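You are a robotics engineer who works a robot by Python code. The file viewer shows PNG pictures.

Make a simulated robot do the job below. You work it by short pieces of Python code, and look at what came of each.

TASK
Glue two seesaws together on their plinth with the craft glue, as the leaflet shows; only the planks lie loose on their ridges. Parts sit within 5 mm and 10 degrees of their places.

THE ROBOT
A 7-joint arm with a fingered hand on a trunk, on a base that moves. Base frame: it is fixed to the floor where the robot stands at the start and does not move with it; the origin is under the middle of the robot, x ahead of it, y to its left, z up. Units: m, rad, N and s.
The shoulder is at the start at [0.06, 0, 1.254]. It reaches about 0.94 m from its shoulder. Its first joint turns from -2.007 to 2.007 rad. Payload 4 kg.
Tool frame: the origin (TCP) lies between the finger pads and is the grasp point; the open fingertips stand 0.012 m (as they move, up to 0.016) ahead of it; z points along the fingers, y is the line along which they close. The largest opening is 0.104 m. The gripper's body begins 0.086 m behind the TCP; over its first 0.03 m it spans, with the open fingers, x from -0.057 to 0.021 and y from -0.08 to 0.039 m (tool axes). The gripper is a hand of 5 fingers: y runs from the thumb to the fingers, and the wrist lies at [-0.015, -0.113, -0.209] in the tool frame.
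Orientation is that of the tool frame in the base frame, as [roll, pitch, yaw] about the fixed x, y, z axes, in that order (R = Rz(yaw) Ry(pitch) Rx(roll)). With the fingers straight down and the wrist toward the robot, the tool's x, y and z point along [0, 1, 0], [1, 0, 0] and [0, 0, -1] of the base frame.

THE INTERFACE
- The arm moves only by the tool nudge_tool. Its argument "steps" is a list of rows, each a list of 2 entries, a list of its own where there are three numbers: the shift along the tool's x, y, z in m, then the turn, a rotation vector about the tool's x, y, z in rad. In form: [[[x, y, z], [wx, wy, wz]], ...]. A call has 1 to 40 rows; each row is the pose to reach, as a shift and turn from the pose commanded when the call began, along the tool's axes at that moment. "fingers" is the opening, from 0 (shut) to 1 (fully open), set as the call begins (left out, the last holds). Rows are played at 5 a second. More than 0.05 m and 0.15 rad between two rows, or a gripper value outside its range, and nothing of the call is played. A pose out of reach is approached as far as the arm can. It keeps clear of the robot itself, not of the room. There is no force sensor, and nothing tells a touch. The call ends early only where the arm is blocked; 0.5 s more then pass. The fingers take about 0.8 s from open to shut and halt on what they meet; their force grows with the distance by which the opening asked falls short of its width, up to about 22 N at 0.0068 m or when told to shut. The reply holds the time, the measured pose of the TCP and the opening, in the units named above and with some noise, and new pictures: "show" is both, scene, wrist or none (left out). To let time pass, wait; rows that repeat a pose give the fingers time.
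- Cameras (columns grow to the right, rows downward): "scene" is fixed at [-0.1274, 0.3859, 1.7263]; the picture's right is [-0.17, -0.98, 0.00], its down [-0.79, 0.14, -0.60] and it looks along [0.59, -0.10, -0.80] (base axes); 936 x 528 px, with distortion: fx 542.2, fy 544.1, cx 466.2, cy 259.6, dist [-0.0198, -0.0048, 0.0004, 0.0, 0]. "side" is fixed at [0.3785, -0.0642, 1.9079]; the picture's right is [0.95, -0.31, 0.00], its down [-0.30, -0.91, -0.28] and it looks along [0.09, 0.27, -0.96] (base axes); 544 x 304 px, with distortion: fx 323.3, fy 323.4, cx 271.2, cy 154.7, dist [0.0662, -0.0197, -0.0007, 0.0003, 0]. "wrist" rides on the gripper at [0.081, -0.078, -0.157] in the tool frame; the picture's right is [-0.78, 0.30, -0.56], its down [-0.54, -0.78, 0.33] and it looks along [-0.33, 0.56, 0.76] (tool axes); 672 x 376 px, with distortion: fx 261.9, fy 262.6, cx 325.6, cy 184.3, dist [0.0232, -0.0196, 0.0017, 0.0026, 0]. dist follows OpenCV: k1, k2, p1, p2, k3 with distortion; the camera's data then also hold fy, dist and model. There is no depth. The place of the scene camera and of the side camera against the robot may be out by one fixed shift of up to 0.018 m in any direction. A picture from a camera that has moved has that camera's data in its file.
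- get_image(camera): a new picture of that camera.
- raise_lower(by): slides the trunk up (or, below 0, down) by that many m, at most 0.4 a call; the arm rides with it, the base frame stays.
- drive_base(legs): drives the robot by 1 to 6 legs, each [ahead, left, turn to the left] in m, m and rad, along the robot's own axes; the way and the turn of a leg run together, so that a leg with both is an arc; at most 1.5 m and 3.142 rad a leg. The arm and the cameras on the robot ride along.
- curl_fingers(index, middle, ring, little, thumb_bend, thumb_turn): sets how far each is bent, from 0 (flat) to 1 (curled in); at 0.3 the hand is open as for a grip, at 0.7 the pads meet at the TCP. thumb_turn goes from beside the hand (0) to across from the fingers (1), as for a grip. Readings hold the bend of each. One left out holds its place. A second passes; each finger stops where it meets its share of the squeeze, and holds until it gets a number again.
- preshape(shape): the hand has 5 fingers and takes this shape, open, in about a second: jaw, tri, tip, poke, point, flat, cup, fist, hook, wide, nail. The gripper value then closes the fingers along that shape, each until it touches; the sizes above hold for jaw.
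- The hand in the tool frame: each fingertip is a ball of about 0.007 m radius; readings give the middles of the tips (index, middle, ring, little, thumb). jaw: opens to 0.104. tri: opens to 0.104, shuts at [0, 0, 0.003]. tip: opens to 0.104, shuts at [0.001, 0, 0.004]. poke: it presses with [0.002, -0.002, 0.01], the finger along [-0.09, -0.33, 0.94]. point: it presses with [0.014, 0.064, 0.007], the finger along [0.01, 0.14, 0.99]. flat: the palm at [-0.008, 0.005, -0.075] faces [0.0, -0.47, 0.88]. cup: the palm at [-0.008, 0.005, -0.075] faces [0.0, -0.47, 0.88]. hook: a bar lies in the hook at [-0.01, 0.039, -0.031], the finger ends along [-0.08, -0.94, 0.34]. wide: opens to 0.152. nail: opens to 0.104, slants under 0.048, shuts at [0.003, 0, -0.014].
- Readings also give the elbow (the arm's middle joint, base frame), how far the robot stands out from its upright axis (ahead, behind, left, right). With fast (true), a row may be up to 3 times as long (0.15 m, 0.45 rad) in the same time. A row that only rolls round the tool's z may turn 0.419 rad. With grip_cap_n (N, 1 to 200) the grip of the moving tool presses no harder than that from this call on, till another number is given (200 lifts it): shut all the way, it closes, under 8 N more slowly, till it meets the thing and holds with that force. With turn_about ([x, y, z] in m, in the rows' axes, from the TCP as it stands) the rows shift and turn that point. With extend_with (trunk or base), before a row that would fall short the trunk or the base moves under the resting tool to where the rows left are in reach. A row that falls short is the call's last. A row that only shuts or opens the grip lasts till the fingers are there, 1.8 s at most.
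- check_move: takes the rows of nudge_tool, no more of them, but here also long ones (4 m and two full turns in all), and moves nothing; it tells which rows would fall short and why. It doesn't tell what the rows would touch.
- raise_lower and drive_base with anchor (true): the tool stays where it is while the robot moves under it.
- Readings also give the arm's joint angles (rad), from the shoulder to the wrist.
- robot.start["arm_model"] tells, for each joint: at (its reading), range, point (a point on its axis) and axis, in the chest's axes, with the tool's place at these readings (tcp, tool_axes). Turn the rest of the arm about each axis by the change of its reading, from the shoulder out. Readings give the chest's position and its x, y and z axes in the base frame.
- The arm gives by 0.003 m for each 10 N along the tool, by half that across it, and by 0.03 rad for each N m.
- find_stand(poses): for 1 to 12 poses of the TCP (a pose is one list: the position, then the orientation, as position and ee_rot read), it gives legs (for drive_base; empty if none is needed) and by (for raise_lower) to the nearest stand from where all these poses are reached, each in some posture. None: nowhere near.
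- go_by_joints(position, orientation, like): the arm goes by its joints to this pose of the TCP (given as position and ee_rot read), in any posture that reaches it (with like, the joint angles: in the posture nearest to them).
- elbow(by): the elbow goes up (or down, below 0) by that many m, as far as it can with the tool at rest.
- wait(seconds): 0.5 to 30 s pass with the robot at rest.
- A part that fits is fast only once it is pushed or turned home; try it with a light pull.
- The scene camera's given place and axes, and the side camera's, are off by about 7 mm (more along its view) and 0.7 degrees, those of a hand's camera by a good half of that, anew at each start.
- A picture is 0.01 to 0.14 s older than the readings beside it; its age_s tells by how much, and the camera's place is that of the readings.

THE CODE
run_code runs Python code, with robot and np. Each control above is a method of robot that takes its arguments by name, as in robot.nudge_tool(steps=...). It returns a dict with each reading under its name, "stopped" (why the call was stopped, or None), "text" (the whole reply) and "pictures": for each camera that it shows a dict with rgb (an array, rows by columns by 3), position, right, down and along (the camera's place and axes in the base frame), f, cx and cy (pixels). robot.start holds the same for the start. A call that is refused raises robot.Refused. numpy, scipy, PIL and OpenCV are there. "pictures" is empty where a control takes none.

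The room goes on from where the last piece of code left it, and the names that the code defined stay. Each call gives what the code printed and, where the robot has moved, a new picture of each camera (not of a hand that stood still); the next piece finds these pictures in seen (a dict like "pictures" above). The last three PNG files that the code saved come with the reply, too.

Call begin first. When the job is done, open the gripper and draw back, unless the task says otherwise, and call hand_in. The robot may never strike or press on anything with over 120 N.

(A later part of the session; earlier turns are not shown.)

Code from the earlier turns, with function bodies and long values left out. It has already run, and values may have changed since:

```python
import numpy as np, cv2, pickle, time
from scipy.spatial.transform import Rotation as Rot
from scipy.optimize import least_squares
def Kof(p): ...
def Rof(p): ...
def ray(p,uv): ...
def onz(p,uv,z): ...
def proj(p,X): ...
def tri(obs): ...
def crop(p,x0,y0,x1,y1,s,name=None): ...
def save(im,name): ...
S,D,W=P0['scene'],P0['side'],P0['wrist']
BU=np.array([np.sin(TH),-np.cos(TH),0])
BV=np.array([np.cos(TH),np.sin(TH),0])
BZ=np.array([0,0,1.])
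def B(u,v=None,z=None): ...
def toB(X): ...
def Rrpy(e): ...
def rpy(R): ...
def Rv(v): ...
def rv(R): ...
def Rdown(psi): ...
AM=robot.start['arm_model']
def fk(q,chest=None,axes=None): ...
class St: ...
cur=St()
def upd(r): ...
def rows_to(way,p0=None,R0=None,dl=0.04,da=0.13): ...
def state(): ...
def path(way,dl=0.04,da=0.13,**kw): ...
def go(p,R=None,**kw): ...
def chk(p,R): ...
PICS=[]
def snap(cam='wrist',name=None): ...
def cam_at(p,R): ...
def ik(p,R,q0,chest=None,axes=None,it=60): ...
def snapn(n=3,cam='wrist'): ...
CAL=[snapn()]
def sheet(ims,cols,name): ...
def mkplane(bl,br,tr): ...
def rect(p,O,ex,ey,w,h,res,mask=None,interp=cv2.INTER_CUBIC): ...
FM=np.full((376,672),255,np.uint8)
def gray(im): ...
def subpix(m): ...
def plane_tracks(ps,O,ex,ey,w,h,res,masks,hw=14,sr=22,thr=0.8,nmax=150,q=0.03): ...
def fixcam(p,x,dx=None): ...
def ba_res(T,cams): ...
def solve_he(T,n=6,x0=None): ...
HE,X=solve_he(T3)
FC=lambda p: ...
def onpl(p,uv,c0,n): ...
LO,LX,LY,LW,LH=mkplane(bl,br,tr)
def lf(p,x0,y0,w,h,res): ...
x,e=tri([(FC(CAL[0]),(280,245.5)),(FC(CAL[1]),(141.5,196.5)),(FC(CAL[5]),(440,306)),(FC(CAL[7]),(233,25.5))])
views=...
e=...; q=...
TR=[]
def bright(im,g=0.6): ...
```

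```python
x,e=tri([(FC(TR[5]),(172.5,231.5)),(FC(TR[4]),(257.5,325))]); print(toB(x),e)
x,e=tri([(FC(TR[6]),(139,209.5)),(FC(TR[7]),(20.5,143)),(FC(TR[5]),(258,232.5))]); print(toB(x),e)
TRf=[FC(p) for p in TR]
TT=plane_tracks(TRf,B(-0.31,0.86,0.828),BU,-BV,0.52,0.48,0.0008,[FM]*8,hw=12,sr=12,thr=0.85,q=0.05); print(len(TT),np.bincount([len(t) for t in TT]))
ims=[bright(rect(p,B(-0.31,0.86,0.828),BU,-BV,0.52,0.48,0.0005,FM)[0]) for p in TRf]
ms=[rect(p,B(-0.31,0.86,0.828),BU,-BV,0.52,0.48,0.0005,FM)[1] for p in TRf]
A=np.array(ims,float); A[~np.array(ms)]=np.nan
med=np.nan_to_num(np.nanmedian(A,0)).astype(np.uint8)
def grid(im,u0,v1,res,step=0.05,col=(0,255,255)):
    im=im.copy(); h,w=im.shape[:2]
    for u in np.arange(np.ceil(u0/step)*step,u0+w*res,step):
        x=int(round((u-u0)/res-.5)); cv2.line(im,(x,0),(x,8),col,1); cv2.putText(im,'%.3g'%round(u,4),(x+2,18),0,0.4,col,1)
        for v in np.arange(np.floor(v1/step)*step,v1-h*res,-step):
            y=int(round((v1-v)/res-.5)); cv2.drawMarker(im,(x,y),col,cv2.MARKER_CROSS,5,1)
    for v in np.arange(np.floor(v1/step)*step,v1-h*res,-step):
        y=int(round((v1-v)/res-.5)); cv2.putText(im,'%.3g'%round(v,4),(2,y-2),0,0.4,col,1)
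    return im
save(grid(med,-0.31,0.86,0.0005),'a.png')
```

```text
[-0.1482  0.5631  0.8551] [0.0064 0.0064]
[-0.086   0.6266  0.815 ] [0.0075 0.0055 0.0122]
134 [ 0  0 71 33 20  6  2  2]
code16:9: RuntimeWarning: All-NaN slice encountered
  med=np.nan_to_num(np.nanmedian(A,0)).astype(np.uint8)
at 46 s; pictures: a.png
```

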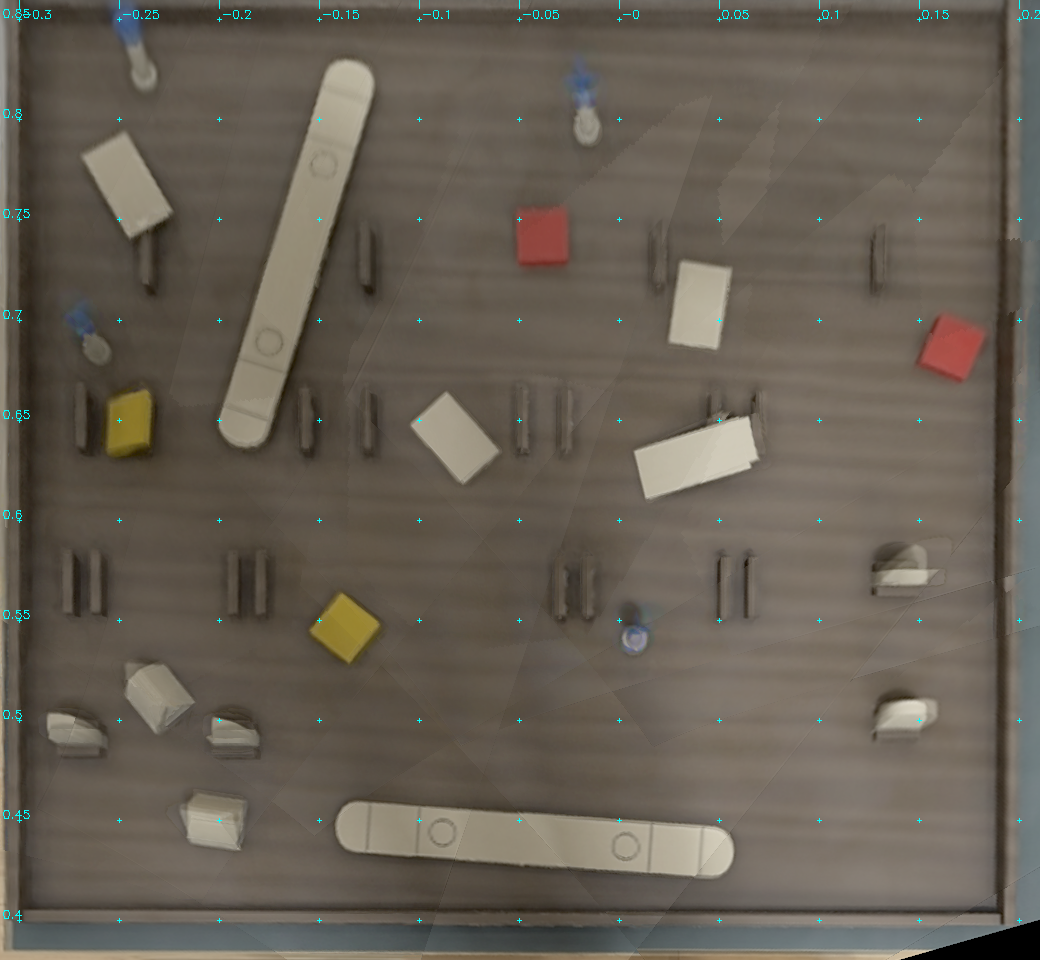

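```python
CALf=[FC(p) for p in CAL+TR[:2]+TR[6:]]
TL2=plane_tracks(CALf,LO,LX,LY,LW,LH,0.0006,[FM]*len(CALf),sr=10,thr=0.85); print(len(TL2),np.bincount([len(t) for t in TL2]))
CALf=[FC(p) for p in CAL]
TP=plane_tracks(CALf,B(0.34,0.6,0.838),BU,-BV,0.28,0.2,0.0005,[FM]*len(CALf),hw=14,sr=14,thr=0.85,q=0.1); print(len(TP),np.bincount([len(t) for t in TP]))
TA=[t for t in TL2+TT+TP if len(t)>=3]
def solve_full(T,n=6,sp=0.0006,sr=0.002,x0=None):
    ids=sorted({i for t in T for i in t})
    def cams(x): return {i:fixcam(PICS[i],x[:n],x[n+6*k:n+6*k+6]) for k,i in enumerate(ids)}
    def f(x):
        d=x[n:].reshape(-1,6)
        r=np.concatenate([r.ravel() for r in ba_res(T,cams(x))[1].values()])/0.3
        r=np.sign(r)*np.sqrt(2*np.log1p(r*r/2))
        return np.r_[r,x[:3]/0.005,x[3:6]/0.01,x[6:n]/0.01,(d[:,:3]/sp).ravel(),(d[:,3:]/sr).ravel()]
    x=np.zeros(n+6*len(ids)); x[:6]=HE
    s=least_squares(f,x,x_scale=0.003,max_nfev=25)
    X,res,_=ba_res(T,cams(s.x)); sd=np.sqrt(np.diag(np.linalg.inv(s.jac.T@s.jac)))
    print(s.x[:n],'sd',sd[:n],'med',np.median(np.abs(np.concatenate(list(res.values())))),s.cost)
    return s.x[:n],dict(zip(ids,s.x[n:].reshape(-1,6))),X
t0=time.time()
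he,DX,X=solve_full(TA); print(time.time()-t0)
for i,d in DX.items(): print(i,np.round(d*1000,1))
print(np.round(toB(X[toB(X)[:,0]<0.2]),4)[:,2]); print(toB(X[-sum(len(t)>=3 for t in TP):]))
```

```text
277 [ 0  0  7 32 60 97 48 21 12]
127 [ 0  0 23 39 34 12 18  1]
[-0.0018  0.0027 -0.0022  0.0059  0.0054  0.0021] sd [0.0006 0.0005 0.0006 0.0012 0.0011 0.001 ] med 0.04662979951282864 1660.1305916987983
21.374075889587402
17 [ 0.4  0.3 -1.1  1.2 -0.  -0.2]
18 [-0.6 -0.   0.1 -0.7 -0.2  1.6]
19 [ 0.4  0.5 -0.8 -1.   0.2 -1.3]
20 [-0.3 -0.8  0.6  0.8  2.6  0.7]
21 [ 0.2 -0.3  0.7  0.7  1.5  0.2]
22 [ 0.8 -0.  -0.8  1.5  2.   0.7]
23 [ 0.9 -0.4  0.4 -1.3  0.6 -1. ]
24 [-0.4 -0.3 -0.3  1.7 -2.1  0.1]
25 [-0.6  0.3  0.7 -2.4  0.3 -0.1]
26 [ 0.1  0.4 -0.5  1.4 -1.4 -0.2]
27 [-0.5  0.6 -0.4 -0.3 -0.3  0.3]
28 [-0.  -0.3  0.9 -0.8  0.2 -1.3]
29 [-0.2  0.  -0.9  1.   1.2  0.4]
30 [ 0.   0.2  0.3  0.3 -0.5 -0.2]
31 [-0.4 -0.1 -0.4 -1.4 -1.5  1.4]
32 [-0.  -0.2  0.2  1.7 -1.7  0.1]
33 [-0.4 -0.2  0.3 -1.1 -0.5 -1.6]
34 [ 0.6  0.3  0.9 -1.   0.   0.6]
[0.8273 0.8269 0.8275 0.8294 0.8295 0.8284 0.828  0.8283 0.829  0.8265 0.827  0.8276 0.8288 0.8319 0.8328 0.8267 0.8303 0.8286 0.8293 0.8306 0.8297 0.8325
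 0.826  0.8293 0.8286 0.8277 0.8299 0.8296 0.8299 0.8295 0.8289 0.8313 0.8278 0.8286 0.839  0.8357 0.8287 0.8292 0.8391 0.8337 0.8356 0.8309 0.8336 0.8304
 0.8309 0.8318 0.8289 0.8292 0.8302 0.8432 0.8283 0.8329 0.8323 0.8432 0.8301 0.8328 0.8237 0.8304 0.8293 0.8302 0.8292 0.8282 0.8304]
[[0.4453 0.5574 0.8418]
 [0.5013 0.5637 0.8418]
 [0.4538 0.4819 0.8411]
 [0.513  0.4629 0.841 ]
 [0.4484 0.5322 0.841 ]
 [0.4566 0.4569 0.8423]
 [0.51   0.4883 0.8411]
 [0.4956 0.4875 0.8403]
 [0.485  0.4864 0.8412]
 [0.512  0.4777 0.8409]
 [0.3604 0.5701 0.8414]
 [0.4687 0.4572 0.8466]
 [0.4925 0.4596 0.8467]
 [0.4768 0.4846 0.8458]
 [0.4638 0.4837 0.8415]
 [0.3808 0.5734 0.8453]
 [0.4765 0.458  0.8368]
 [0.4851 0.4585 0.8367]
 [0.5009 0.592  0.8366]
 [0.3705 0.5725 0.8476]
 [0.4939 0.59   0.8377]
 [0.4458 0.5454 0.8421]
 [0.3745 0.427  0.8416]
 [0.4531 0.5859 0.8373]
 [0.4656 0.56   0.8435]
 [0.4761 0.4331 0.8387]
 [0.455  0.4689 0.838 ]
 [0.4989 0.4355 0.839 ]
 [0.486  0.5352 0.8416]
 [0.5313 0.4379 0.8338]
 [0.3926 0.5842 0.8294]
 [0.462  0.5876 0.8353]
 [0.4861 0.4329 0.8354]
 [0.4446 0.5813 0.8426]
 [0.4405 0.428  0.8312]
 [0.3807 0.4219 0.841 ]
 [0.4054 0.4247 0.8343]
 [0.5446 0.4409 0.8521]
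 [0.4739 0.5892 0.8428]
 [0.4665 0.5316 0.8434]
 [0.5162 0.4385 0.8448]
 [0.474  0.4331 0.8383]
 [0.4579 0.4306 0.8298]
 [0.5075 0.4368 0.8397]
 [0.455  0.5598 0.8406]
 [0.5392 0.4405 0.8399]
 [0.4129 0.4272 0.8477]
 [0.4632 0.575  0.8676]
 [0.4434 0.4286 0.8343]
 [0.393  0.4241 0.8417]
 [0.4292 0.4269 0.8328]
 [0.5468 0.4417 0.8427]
 [0.4696 0.4844 0.8421]
 [0.4659 0.4311 0.83  ]
 [0.4789 0.5624 0.841 ]
 [0.4313 0.5876 0.8313]
 [0.3607 0.5774 0.8411]
 [0.3974 0.5805 0.8479]
 [0.4235 0.5855 0.8314]
 [0.4539 0.4758 0.841 ]
 [0.4114 0.5827 0.8424]
 [0.4059 0.5787 0.84  ]
 [0.3551 0.5629 0.8413]
 [0.3588 0.5006 0.8453]
 [0.3574 0.5208 0.846 ]
 [0.3546 0.5407 0.8439]
 [0.3514 0.5721 0.8415]
 [0.3594 0.5306 0.837 ]
 [0.358  0.5145 0.8414]
 [0.3527 0.5349 0.8437]
 [0.3652 0.4448 0.8403]
 [0.3563 0.5479 0.8457]
 [0.3631 0.4863 0.841 ]
 [0.3907 0.586  0.8359]
 [0.3615 0.4807 0.8398]
 [0.4408 0.5917 0.8354]
 [0.4448 0.5866 0.8471]
 [0.4635 0.5767 0.8429]
 [0.3732 0.5634 0.8424]
 [0.452  0.5678 0.8412]
 [0.3798 0.5643 0.8426]
 [0.3978 0.5717 0.8377]
 [0.437  0.5789 0.8394]
 [0.3877 0.5684 0.8438]
 [0.3679 0.5186 0.8431]
 [0.488  0.5946 0.8276]
 [0.3612 0.5843 0.8371]
 [0.3813 0.5773 0.8466]
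 [0.4139 0.5898 0.8387]
 [0.3691 0.5787 0.8479]
 [0.4207 0.5843 0.8481]
 [0.5219 0.585  0.8386]
 [0.5021 0.5813 0.835 ]
 [0.4343 0.5951 0.8299]
 [0.3648 0.5573 0.8425]
 [0.5469 0.592  0.8303]
 [0.5285 0.5815 0.8463]
 [0.5099 0.5792 0.8423]
 [0.4673 0.5624 0.8526]
 [0.5427 0.5859 0.8479]
 [0.5792 0.5878 0.8428]
 [0.4897 0.5674 0.8403]
 [0.5963 0.589  0.839 ]
 [0.5764 0.5736 0.8592]]
at 46 s; pictures: none, as the robot has not moved
```

```python
HE=he.copy()
def FC(p): return fixcam(p,HE,DX.get(p.get('id')))
for uv in [(620,250),(690,288),(755,320),(530,440),(583,330)]: print(toB(onz(S,uv,0.0)))
for uv in [(668,82),(700,42),(840,130)]: print('top',toB(onz(S,uv,0.85)))
Dn=seen['side']
for uv in [(160,225),(197,214),(245,235),(248,275),(232,303)]: print('base',toB(onz(Dn,uv,0.25)),toB(onz(Dn,uv,0.1)))
sheet([crop(CAL[1],70,190,160,300,5),crop(CAL[7],180,15,260,120,5),crop(CAL[8],50,65,135,175,5)],3,'a.png')
save(crop(Dn,0,100,420,304,3),'b.png')
```

```text
[1.0883 0.4846 0.    ]
[1.0836 0.1821 0.    ]
[ 1.0939 -0.0694  0.    ]
[0.2215 0.3586 0.    ]
[0.6745 0.4219 0.    ]
top [0.9706 0.4918 0.85  ]
top [1.2126 0.4982 0.85  ]
top [1.0495 0.062  0.85  ]
base [-0.2392  0.0758  0.25  ] [-0.2885  0.0617  0.1   ]
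base [-0.1069  0.2077  0.25  ] [-0.1442  0.2055  0.1   ]
base [0.1573 0.2332 0.25  ] [0.1438 0.2333 0.1   ]
base [0.2618 0.0803 0.25  ] [0.2578 0.0666 0.1   ]
base [ 0.2561 -0.0596  0.25  ] [ 0.2516 -0.086   0.1   ]
at 46 s; pictures: a.png, b.png
```

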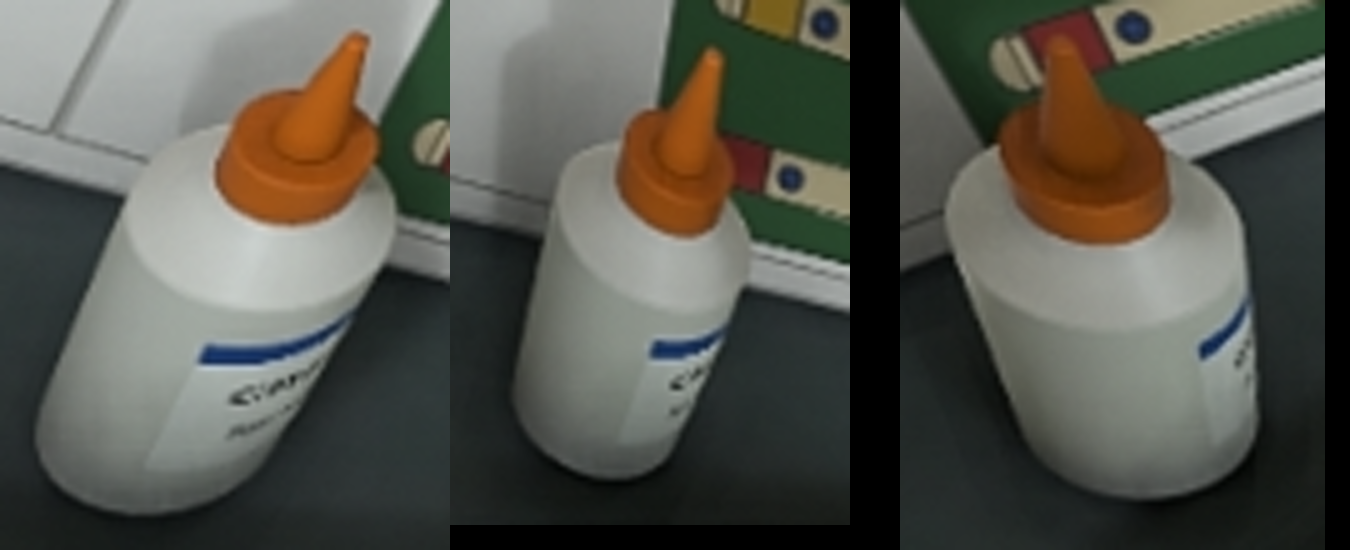

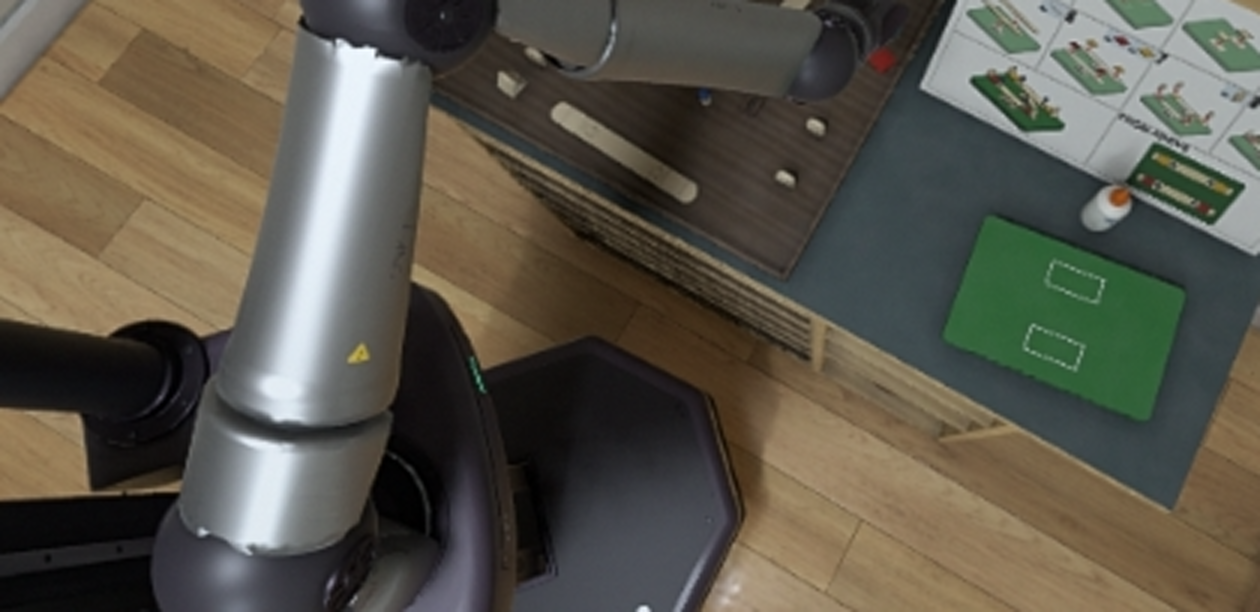

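```python
lib4=r'''
def sd_box(P,c,h,R=None):
    d=P-np.array(c)
    if R is not None: d=d@R
    q=np.abs(d)-np.array(h)
    return np.linalg.norm(np.maximum(q,0),axis=-1)+np.minimum(q.max(-1),0)
def Rz(a): return Rv([0,0,np.radians(a)])
_a=np.radians(60.4); RL=np.array([[1,0,0],[0,np.cos(_a),np.sin(_a)],[0,-np.sin(_a),np.cos(_a)]]).T
OBS={'bench':((0.165,0.635,0.41),(0.50,0.255,0.411),None),
 'tray':((-0.055,0.628,0.825),(0.252,0.232,0.012),None),
 'plinth':((0.479,0.511,0.831),(0.123,0.083,0.010),Rz(5)),
 'leaflet':((0.433,0.753+0.005,0.952-0.003),(0.212,0.153,0.007),RL),
 'leafback':((0.433,0.83,0.94),(0.212,0.04,0.12),None),
 'shelf':((0.175,0.78,1.262),(0.495,0.118,0.014),None),
 'upleaf':((0.40,0.78,1.42),(0.22,0.11,0.15),None),
 'wall':((0.3,0.99,1.2),(1.5,0.10,1.2),None),
 'side':((1.25,0.0,0.6),(0.25,0.6,0.6),None),
 'bottle':((0.470,0.635,0.875),(0.018,0.018,0.054),None)}
def body_pts(p,R,Pj,shape='fist'):
    # spheres (bench frame): hand, camera, arm
    if shape=='fist': H=[(x,y,z,0.015) for x in(-0.043,0.013) for y in(-0.037,0.026) for z in(-0.027,-0.07)]
    elif shape=='none': H=[]
    else: H=[(x,0.055,z,0.015) for x in(-0.043,0.008) for z in(-0.005,-0.05)]+[(0,-0.055,-0.005,0.013),(0,-0.05,-0.05,0.02)]
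    H+=[(x,y,-0.10,0.02) for x in(-0.037,0.003) for y in(-0.06,0.02)]+[(-0.015,-0.045,-0.12,0.04),(0.081,-0.078,-0.157,0.028),(0.04,-0.08,-0.16,0.025)]
    H=np.array(H); S_=[np.c_[p+H[:,:3]@R.T,H[:,3]]]
    if Pj is not None:
        for a,b,r0,r1,n in((Pj[6],Pj[5],0.045,0.052,2),(Pj[5],Pj[3],0.052,0.07,7),(Pj[3],Pj[1],0.07,0.07,5)):
            s=np.linspace(0,1,n)[:,None]; S_.append(np.c_[a+(b-a)*s,r0+(r1-r0)*s])
    S_=np.vstack(S_); S_[:,:3]=toB(S_[:,:3]); return S_
def clear(p,R,Pj,shape='fist',skip=()):
    S_=body_pts(p,R,Pj,shape)
    return {k:float((sd_box(S_[:,:3],*o)-S_[:,3]).min()) for k,o in OBS.items() if k not in skip}
def minclear(*a,**k):
    c=clear(*a,**k); n=min(c,key=c.get); return n,round(c[n],3)
'''
open('lib4.py','w').write(lib4); exec(lib4)
go(B(0.15,0.48,1.02),Rdown(45),dl=0.03); state()
d=0.33*BU
r=upd(robot.drive_base(legs=[[d[0],d[1],0]])); print(r['text']); state()
print({k:v for k,v in r['pictures']['scene'].items() if k!='rgb'})
```

```text
t 47.4 tcpB [0.1496 0.479  1.017 ] rpy [180.    0.2 134.7] w 0.096 q [-0.99  0.74 -0.72  2.11 -1.13 -0.65  1.05] elbowB [-0.011  0.274  1.516] chest z 1.2557
clock: 50.0
position: [0.6832, -0.0232, 1.0183]
ee_rot: [3.141, 0.003, 2.35]
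gripper_width: 0.096
shape: fist
bend: [1.0, 1.0, 1.0, 1.0, 0.85, 0.85]
fingertips: [[0.0066, -0.0056, -0.0587], [-0.009, -0.0077, -0.0563], [-0.0256, -0.0091, -0.0628], [-0.0374, -0.0094, -0.0676], [0.0198, 0.0176, -0.0184]]
joint angles: [-0.991, 0.744, -0.723, 2.11, -1.133, -0.649, 1.054]
elbow: [0.4232, -0.0428, 1.5144]
trunk travel left (down, up): [-0.835, 0.155]
robot x, y, heading: [0.2318, -0.2403, -0.0]
stands out: [0.512, 0.276, 0.276, 0.276]
chest position: [0.2333, -0.2396, 1.2549]
chest axes: [[1.0, -0.0015, -0.0013], [0.0015, 1.0, -0.0014], [0.0013, 0.0014, 1.0]]
t 50.0 tcpB [0.4846 0.4821 1.0183] rpy [180.    0.2 134.6] w 0.096 q [-0.99  0.74 -0.72  2.11 -1.13 -0.65  1.05] elbowB [0.321 0.279 1.514] chest z 1.2549
{'position': array([-0.1274,  0.3859,  1.7263]), 'right': array([-0.1726, -0.985 ,  0.    ]), 'down': array([-0.7858,  0.1377, -0.603 ]), 'along': array([ 0.5939, -0.1041, -0.7977]), 'f': 542.2, 'cx': 466.2, 'cy': 259.6, 'fy': 544.1, 'dist': array([-0.0198, -0.0048,  0.0004,  0.    ,  0.    ]), 'model': 'radial', 'age_s': 0.093}
at 50 s; pictures: scene, wrist, side
```

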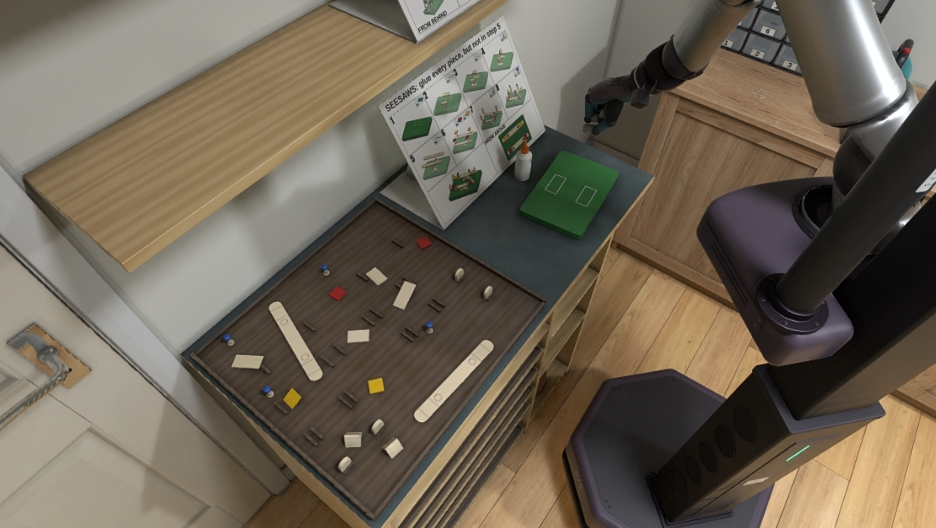

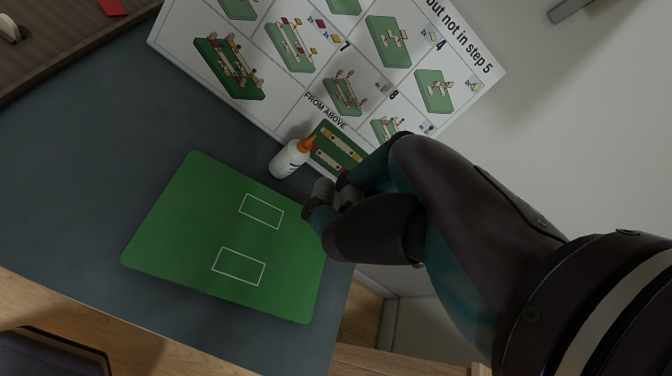

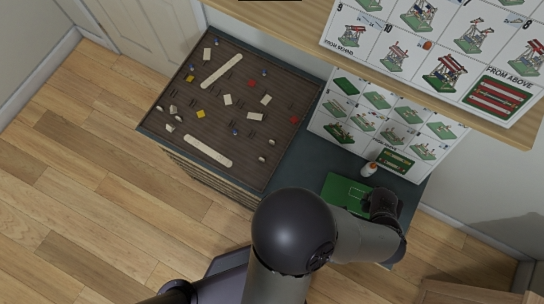

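```python
def cam_at(p,R):
    c=dict(robot.start['pictures']['wrist']); c['position']=p+R@CT0; M=R@CR0; c['right'],c['down'],c['along']=M.T; return fixcam(c,HE)
# nominal mount from readings
allp=[p for p in PICS if p['cam']=='wrist']
CTs=np.array([p['tR'].T@(p['position']-p['tp']) for p in allp[16:]]); CRs=Rot.from_matrix([p['tR'].T@Rof(p) for p in allp[16:]])
CT0=CTs.mean(0); CR0=CRs.mean().as_matrix(); print(CT0,CTs.std(0),(CRs.mean().inv()*CRs).as_rotvec().std(0))
from scipy.optimize import minimize
def view_search(targets,normal,shape='fist',minc=0.025,seeds=None,skip=(),N=4000,wcos=1.0,seed=0):
    rng=np.random.default_rng(seed); T=np.array(targets); c=T.mean(0); out=[]
    lo,hi=np.array(AM['range']).T
    for k in range(N):
        d=normal+rng.normal(size=3)*0.4; d/=np.linalg.norm(d)
        if d[2]<0.05: continue
        rr=rng.uniform(0.07,0.17); uv=(rng.uniform(40,230),rng.uniform(50,330))
        a=np.array([(uv[0]-325.6)/262,(uv[1]-184.3)/262,1]); a=CR0@a/np.linalg.norm(a)
        R=Rot.align_vectors([-d],[a])[0].as_matrix(); R=Rv(d*rng.uniform(-np.pi,np.pi))@R
        p=c+d*rr-R@CT0
        w=p+R@np.array([-0.015,-0.113,-0.209])
        if min(clear(p,R,None,shape,skip).values())<minc or w[2]<0.93: continue
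        cam=cam_at(p,R); U=proj(cam,T)
        if U[:,0].min()<5 or U[:,0].max()>285 or U[:,1].min()<5 or U[:,1].max()>370: continue
        e1=np.cross(normal,[0.01,0.02,1]); e1/=np.linalg.norm(e1); e2=np.cross(normal,e1)
        J=np.array([proj(cam,c+e*1e-3)-proj(cam,c) for e in(e1,e2)]); s=np.linalg.svd(J)[1]
        out.append((s[1],p,R))
    out.sort(key=lambda o:-o[0]); res=[]
    for s,p,R in out[:60]:
        if np.linalg.norm(rv(cur.R.T@R))>2.0: continue
        q=cur.q
        for t in(0.33,0.66,1): q,e,Pj=ik(cur.p+(p-cur.p)*t,cur.R@Rv(rv(cur.R.T@R)*t),q,it=15)
        if e<0.001 and min(clear(p,R,Pj,shape,skip).values())>=minc-0.003 and (np.minimum(q-lo,hi-q)>0.12).all(): res.append((s,p,R,q,Pj))
        if len(res)>=5: break
    return res
nl=B(np.cos(-0.45),np.sin(-0.45),0); bc=B(0.470,0.635,0.858)
tg=[bc+nl*0.017+np.cross(nl,BZ)*a+BZ*b for a in(-0.016,0.016) for b in(-0.03,0.03)]
res=view_search(tg,nl,N=12000)
for s,p,R,q,Pj in res: print(round(s,2),toB(p),toB(R[:,2]),toB(R[:,1]),np.round(q,2),minclear(p,R,Pj),toB(cam_at(p,R)['position']))
```

```text
[ 0.0802 -0.0782 -0.1569] [0.0008 0.0008 0.0008] [0.0011 0.0011 0.0016]
2.47 [0.4861 0.7035 0.9709] [-0.2088  0.9615 -0.1784] [-0.9497 -0.1559  0.2717] [-0.66  1.68 -0.81  1.05 -0.53 -1.83 -0.4 ] ('bottle', 0.03) [0.5779 0.5474 0.9   ]
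2.36 [0.4904 0.6975 0.9642] [-0.5137  0.8195 -0.254 ] [-0.7535 -0.2892  0.5904] [-0.38  1.8  -0.6   0.56 -0.83 -1.86  0.04] ('plinth', 0.027) [0.5995 0.5528 0.8935]
2.08 [0.4962 0.6989 0.9704] [-0.484   0.7982 -0.3586] [-0.8208 -0.272   0.5023] [-0.41  1.71 -0.63  0.65 -0.94 -1.83  0.01] ('bottle', 0.04) [0.6149 0.5528 0.9217]
1.84 [0.5324 0.7157 0.9423] [-0.0832  0.868  -0.4896] [-0.9134  0.13    0.3857] [-0.59  1.6  -0.72  1.04 -0.7  -1.57 -0.08] ('bottle', 0.033) [0.5882 0.5303 0.924 ]
1.8 [0.4932 0.691  0.973 ] [ 0.0109  0.9679 -0.2512] [-0.9881  0.0489  0.1458] [-0.83  1.6  -0.87  1.35 -0.43 -1.72 -0.45] ('bottle', 0.028) [0.5602 0.5155 0.923 ]
at 50 s; pictures: none, as the robot has not moved
```

```python
def sim(way,shape='fist',skip=(),q0=None,p0=None,R0=None,verbose=True,chest=None,axes=None):
    p0=cur.p if p0 is None else p0; R0=cur.R if R0 is None else R0; q=cur.q if q0 is None else q0
    rows=rows_to(way,p0,R0,dl=0.03,da=0.15); lo,hi=np.array(AM['range']).T
    worst={}; emax=0; jm=np.full(7,9.)
    for s,w in rows:
        p=p0+R0@np.array(s); R=R0@Rv(w); q,e,Pj=ik(p,R,q,it=12,chest=chest,axes=axes); emax=max(emax,e); jm=np.minimum(jm,np.minimum(q-lo,hi-q))
        for k,v in clear(p,R,Pj,shape,skip).items(): worst[k]=min(worst.get(k,9),v)
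    if verbose: print('clear',{k:round(v,3) for k,v in worst.items() if v<0.08},'err',round(emax,4),'jm',np.round(jm,2),'q',np.round(q,2))
    return min(worst.values()),emax,jm,q
s,pv,Rvw,q,Pj=res[0]
way=[(pv+B(0.02,-0.10,0.08),Rvw),(pv+B(0.01,-0.03,0.03),Rvw),(pv,Rvw)]
sim(way); print(robot.check_move(steps=rows_to(way))['text'])
```

```text
clear {'bench': 0.052, 'plinth': 0.032, 'leaflet': 0.048, 'bottle': 0.03} err 0.0076 jm [0.95 1.09 1.79 0.5  1.89 0.   2.18] q [-0.56  1.59 -0.59  1.05 -0.78 -1.75 -0.5 ]
every row is in reach
fingertips at the last pose, as now bent (base frame): [[0.814, 0.077, 0.974], [0.821, 0.077, 0.987], [0.825, 0.071, 1.003], [0.827, 0.067, 1.015], [0.814, 0.123, 0.96]]
at 50 s; pictures: scene, wrist, side
```

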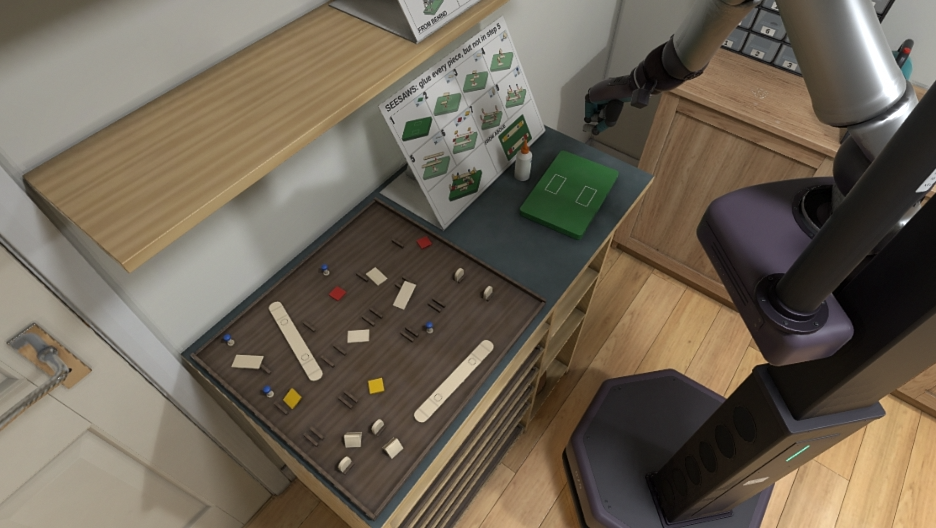

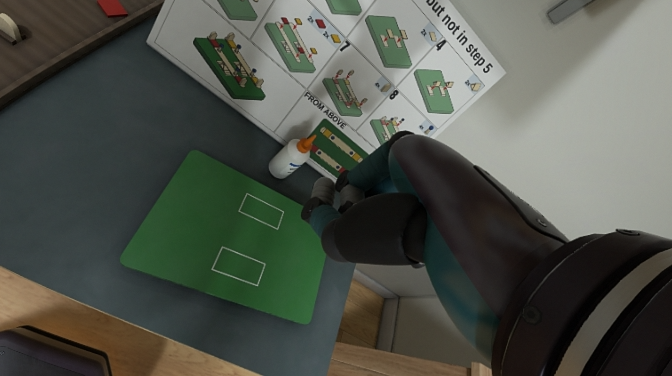

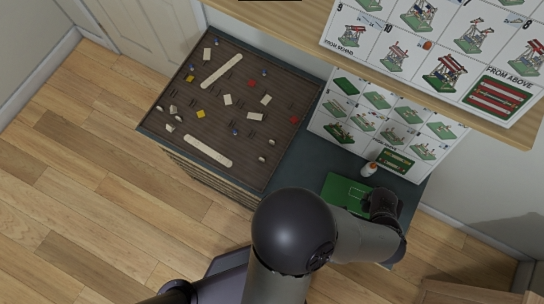

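```python
path([(pv+B(0.02,-0.05,0.05),Rvw)],dl=0.03,da=0.1); state(); p=snapn(); crop(p,0,0,336,376,3,'a.png')
```

```text
t 54.5 tcpB [0.5047 0.6536 1.0197] rpy [123.2  71.  177.3] w 0.096 q [-0.55  1.42 -0.61  1.32 -0.88 -1.88 -0.57] elbowB [0.445 0.384 1.304] chest z 1.2526
at 55 s; pictures: scene, wrist, side, a.png
```

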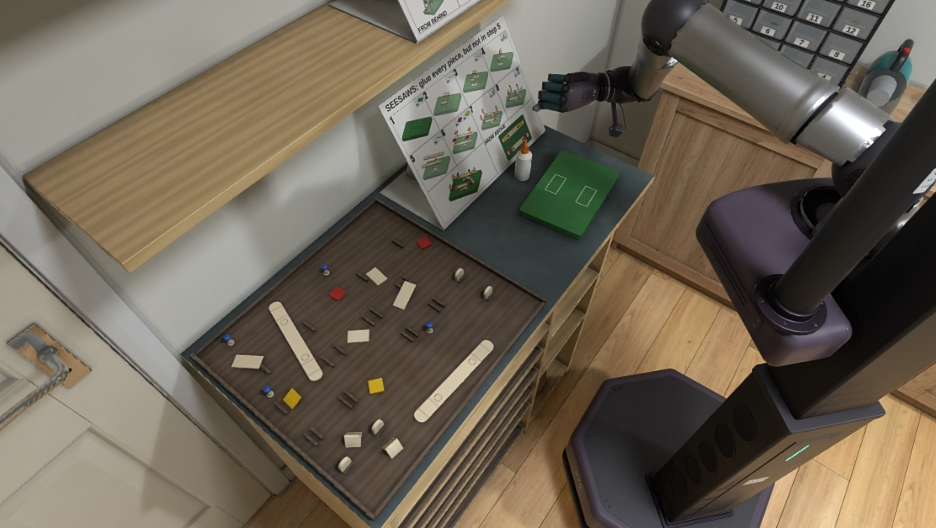

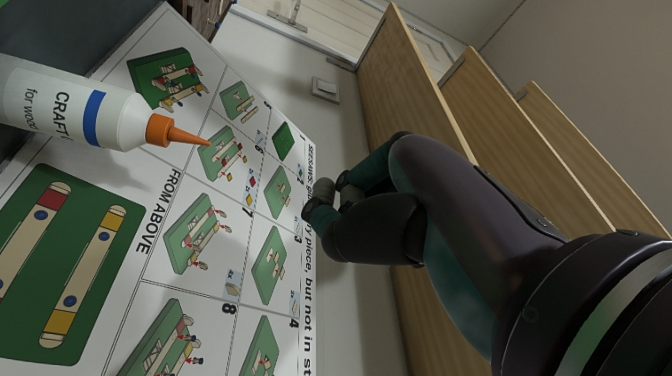

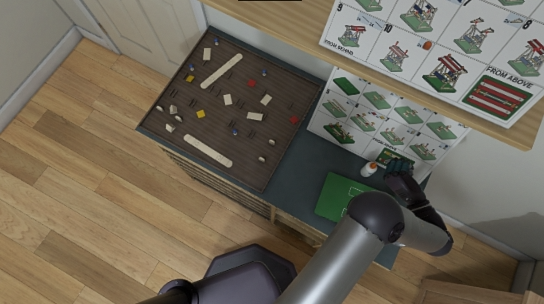

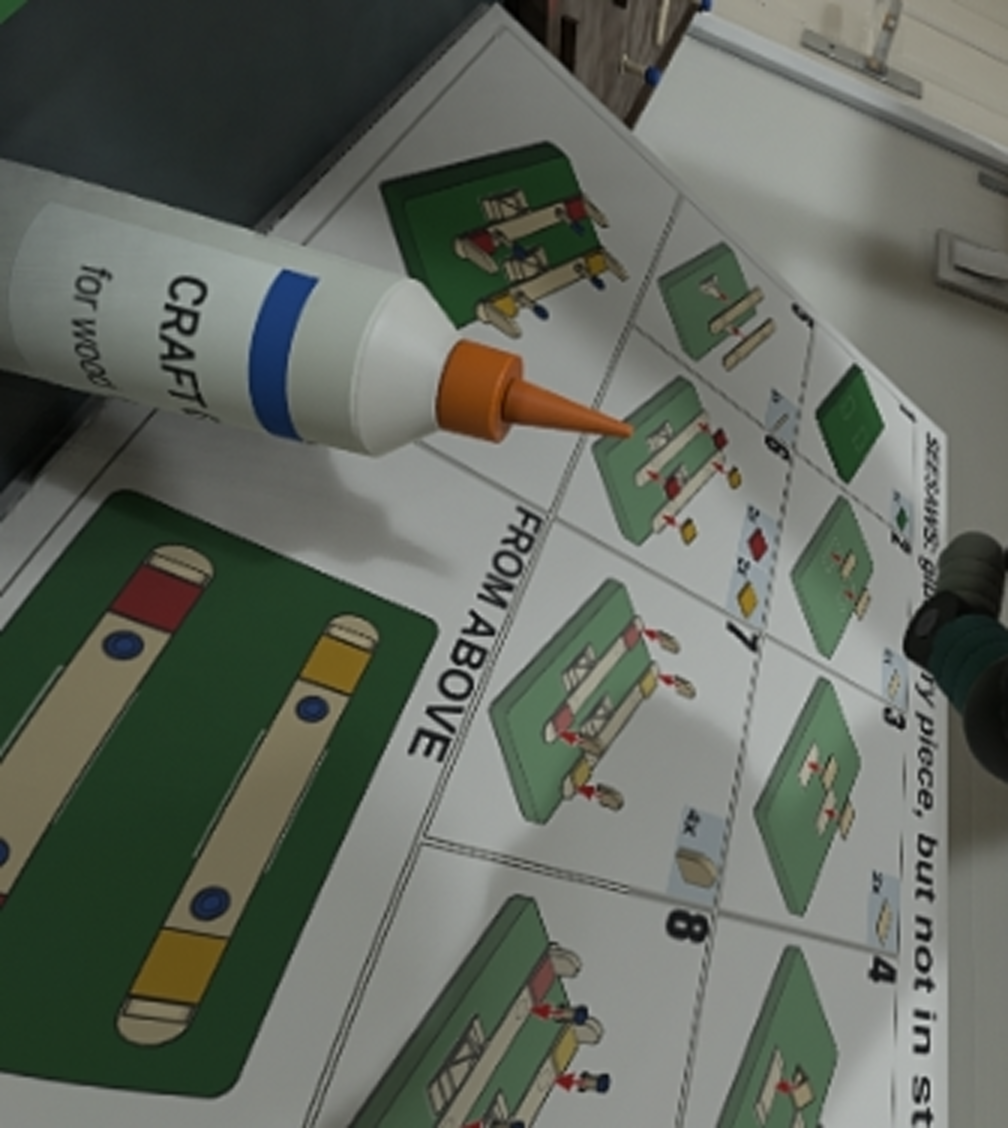

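```python
LV=[p]
nl=B(np.cos(0.15),np.sin(0.15),0)
tg=[bc+nl*0.017+np.cross(nl,BZ)*a+BZ*b for a in(-0.012,0.012) for b in(-0.02,0.015)]
res=view_search(tg,nl,N=16000,seed=1)
for s,p,R,q,Pj in res: print(round(s,2),toB(p),toB(R[:,2]),toB(R[:,1]),np.round(q,2),minclear(p,R,Pj),toB(cam_at(p,R)['position']))
for dv in [(0,0,0),(0.03,0.01,0.0),(0.05,0.02,0.01)]:
  for a in (0,15,25):
    R=Rz(a)@Rvw; p=pv+B(*dv); q,e,Pj=ik(p,R,cur.q); print(dv,a,round(e,4),np.round(q,2),minclear(p,R,Pj),toB(cam_at(p,R)['position']),proj(cam_at(p,R),bc).round())
```

```text
(0, 0, 0) 0 0.0002 [-0.54  1.57 -0.55  1.05 -0.82 -1.73 -0.52] ('bottle', 0.03) [0.5779 0.5474 0.9   ] [151.  80.]
(0, 0, 0) 15 0.0 [-0.43  1.7  -0.6   0.68 -0.96 -1.83 -0.35] ('bottle', 0.028) [0.6152 0.5765 0.9   ] [166.  73.]
(0, 0, 0) 25 0.0001 [-0.27  1.9  -0.61  0.14 -1.02 -1.82 -0.12] ('bottle', 0.028) [0.6353 0.6008 0.9   ] [173.  73.]
(0.03, 0.01, 0.0) 0 0.0 [-0.47  1.62 -0.56  0.92 -0.84 -1.72 -0.45] ('plinth', 0.032) [0.6079 0.5574 0.9   ] [174.  29.]
(0.03, 0.01, 0.0) 15 0.0001 [-0.33  1.78 -0.61  0.45 -0.96 -1.79 -0.25] ('leaflet', 0.03) [0.6452 0.5865 0.9   ] [185.  40.]
(0.03, 0.01, 0.0) 25 0.1589 [-0.1   2.07 -0.63  0.03 -1.03 -1.73  0.08] ('leaflet', 0.023) [0.6653 0.6108 0.9   ] [190.  52.]
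(0.05, 0.02, 0.01) 0 0.0001 [-0.43  1.63 -0.58  0.84 -0.85 -1.7  -0.39] ('leaflet', 0.035) [0.6279 0.5674 0.91  ] [166. -17.]
(0.05, 0.02, 0.01) 15 0.0002 [-0.24  1.86 -0.61  0.2  -0.96 -1.73 -0.12] ('leaflet', 0.026) [0.6652 0.5965 0.91  ] [179.   9.]
(0.05, 0.02, 0.01) 25 0.2236 [-0.03  2.1  -0.64  0.03 -1.03 -1.71  0.16] ('leaflet', 0.019) [0.6853 0.6208 0.91  ] [184.  28.]
at 55 s; pictures: none, as the robot has not moved
```

```python
R=Rz(15)@Rvw; way=[(pv+B(0.02,0.0,0.015),R)]
sim(way); path(way,dl=0.015,da=0.06); state(); p=snapn(); LV.append(p)
save(np.ascontiguousarray(np.rot90(crop(p,20,0,280,150,6))),'a.png')
```

```text
clear {'bench': 0.067, 'plinth': 0.055, 'leaflet': 0.046, 'leafback': 0.068, 'bottle': 0.043} err 0.0002 jm [1.45 1.02 1.96 0.61 1.89 0.13 2.51] q [-0.39  1.69 -0.61  0.64 -0.97 -1.84 -0.31]
t 57.0 tcpB [0.5049 0.7016 0.9852] rpy [ 124.    71.2 -166.9] w 0.096 q [-0.39  1.67 -0.57  0.68 -1.02 -1.84 -0.34] elbowB [0.499 0.373 1.22 ] chest z 1.2532
at 57 s; pictures: scene, wrist, side, a.png
```

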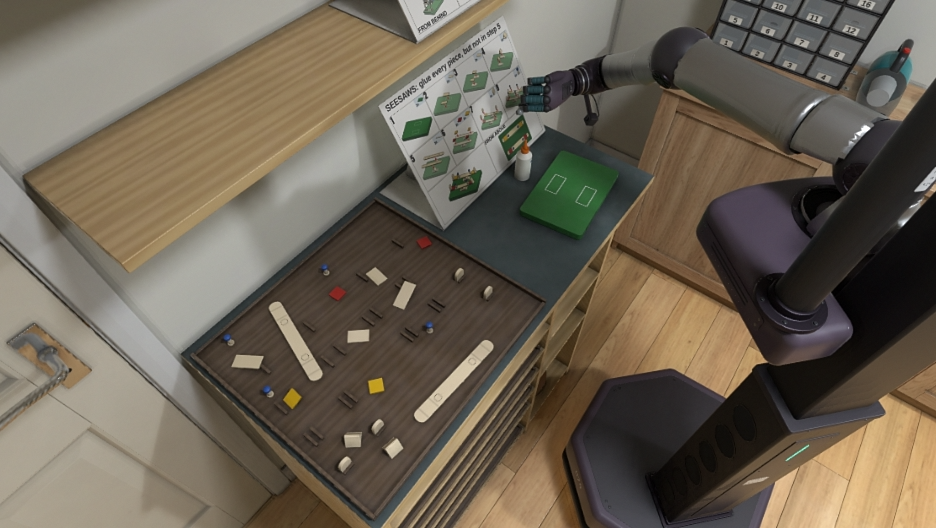

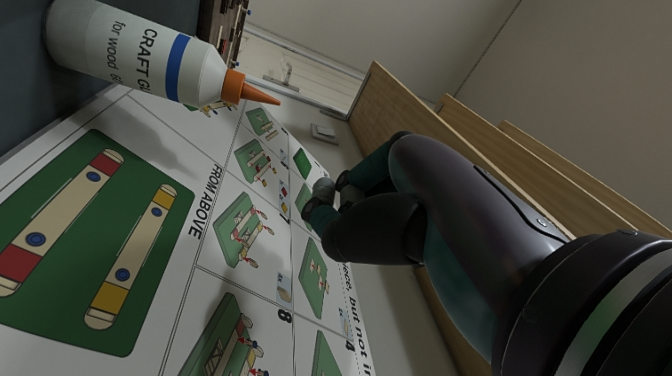

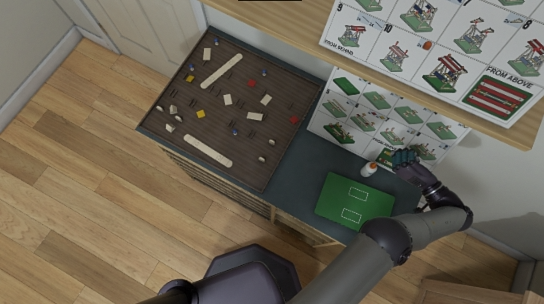

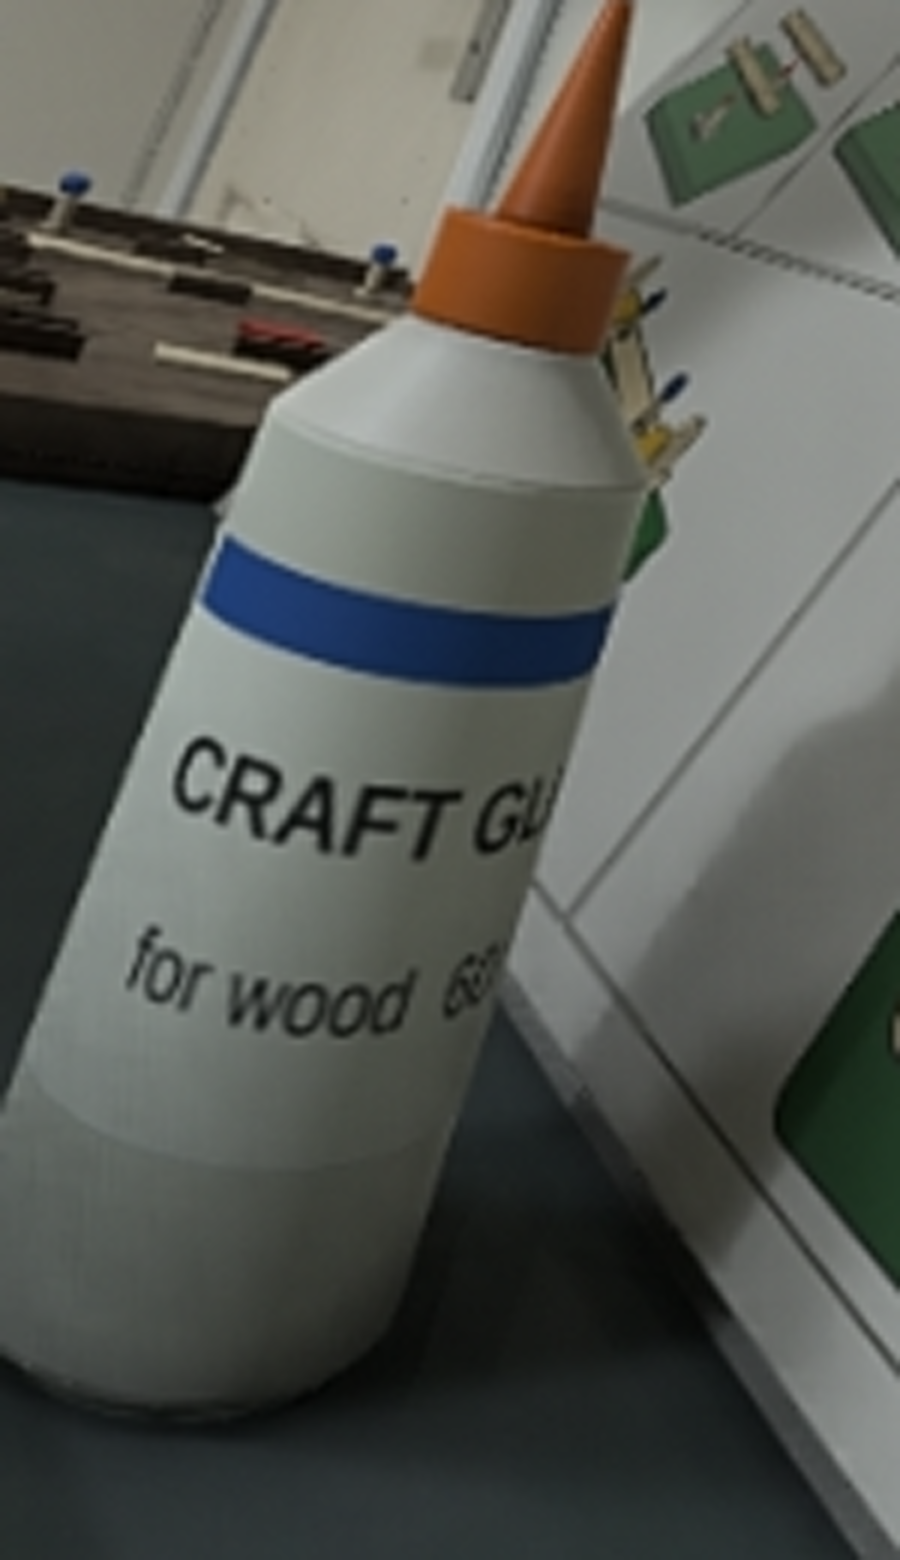

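```python
path([(pv+B(0.02,-0.05,0.05),Rvw)],dl=0.02,da=0.08); state()
X3=X[:sum(len(t)>=3 for t in TL2)]; c0=X3.mean(0); n=np.linalg.svd(X3-c0)[2][2]; d=(X3-c0)@n; k=np.abs(d)<0.002; c0=X3[k].mean(0); n=np.linalg.svd(X3[k]-c0)[2][2]
print(toB(c0),toB(n),d[k].std())
bl=onpl(FC(CAL[0]),(25,153),c0,n); br=onpl(FC(CAL[1]),(267,273),c0,n); tr=onpl(FC(CAL[1]),(371,77),c0,n)
print(toB(bl),toB(br),toB(tr)); LO,LX,LY,LW,LH=mkplane(bl,br,tr); print(LW,LH)
save(bright(lf(LV[1],0.25,0.21,0.125,0.085,0.0001),0.7),'a.png')
save(bright(lf(LV[0],0.25,0.21,0.125,0.085,0.0001),0.7),'b.png')
save(bright(lf(LV[0],0.20,0.115,0.21,0.09,0.00015),0.7),'c.png')
```

```text
t 58.9 tcpB [0.5051 0.6518 1.0225] rpy [123.3  70.9 177.2] w 0.096 q [-0.48  1.37 -0.49  1.33 -1.   -1.82 -0.62] elbowB [0.464 0.379 1.318] chest z 1.2527
[0.4445 0.7607 0.9721] [ 0.004   0.8669 -0.4985] 0.00024195609214161575
[0.2223 0.6773 0.8253] [0.6378 0.6758 0.8259] [0.6403 0.8247 1.0849]
0.41552248168712513 0.2987893064438716
at 59 s; pictures: scene, wrist, side, a.png, b.png, c.png
```

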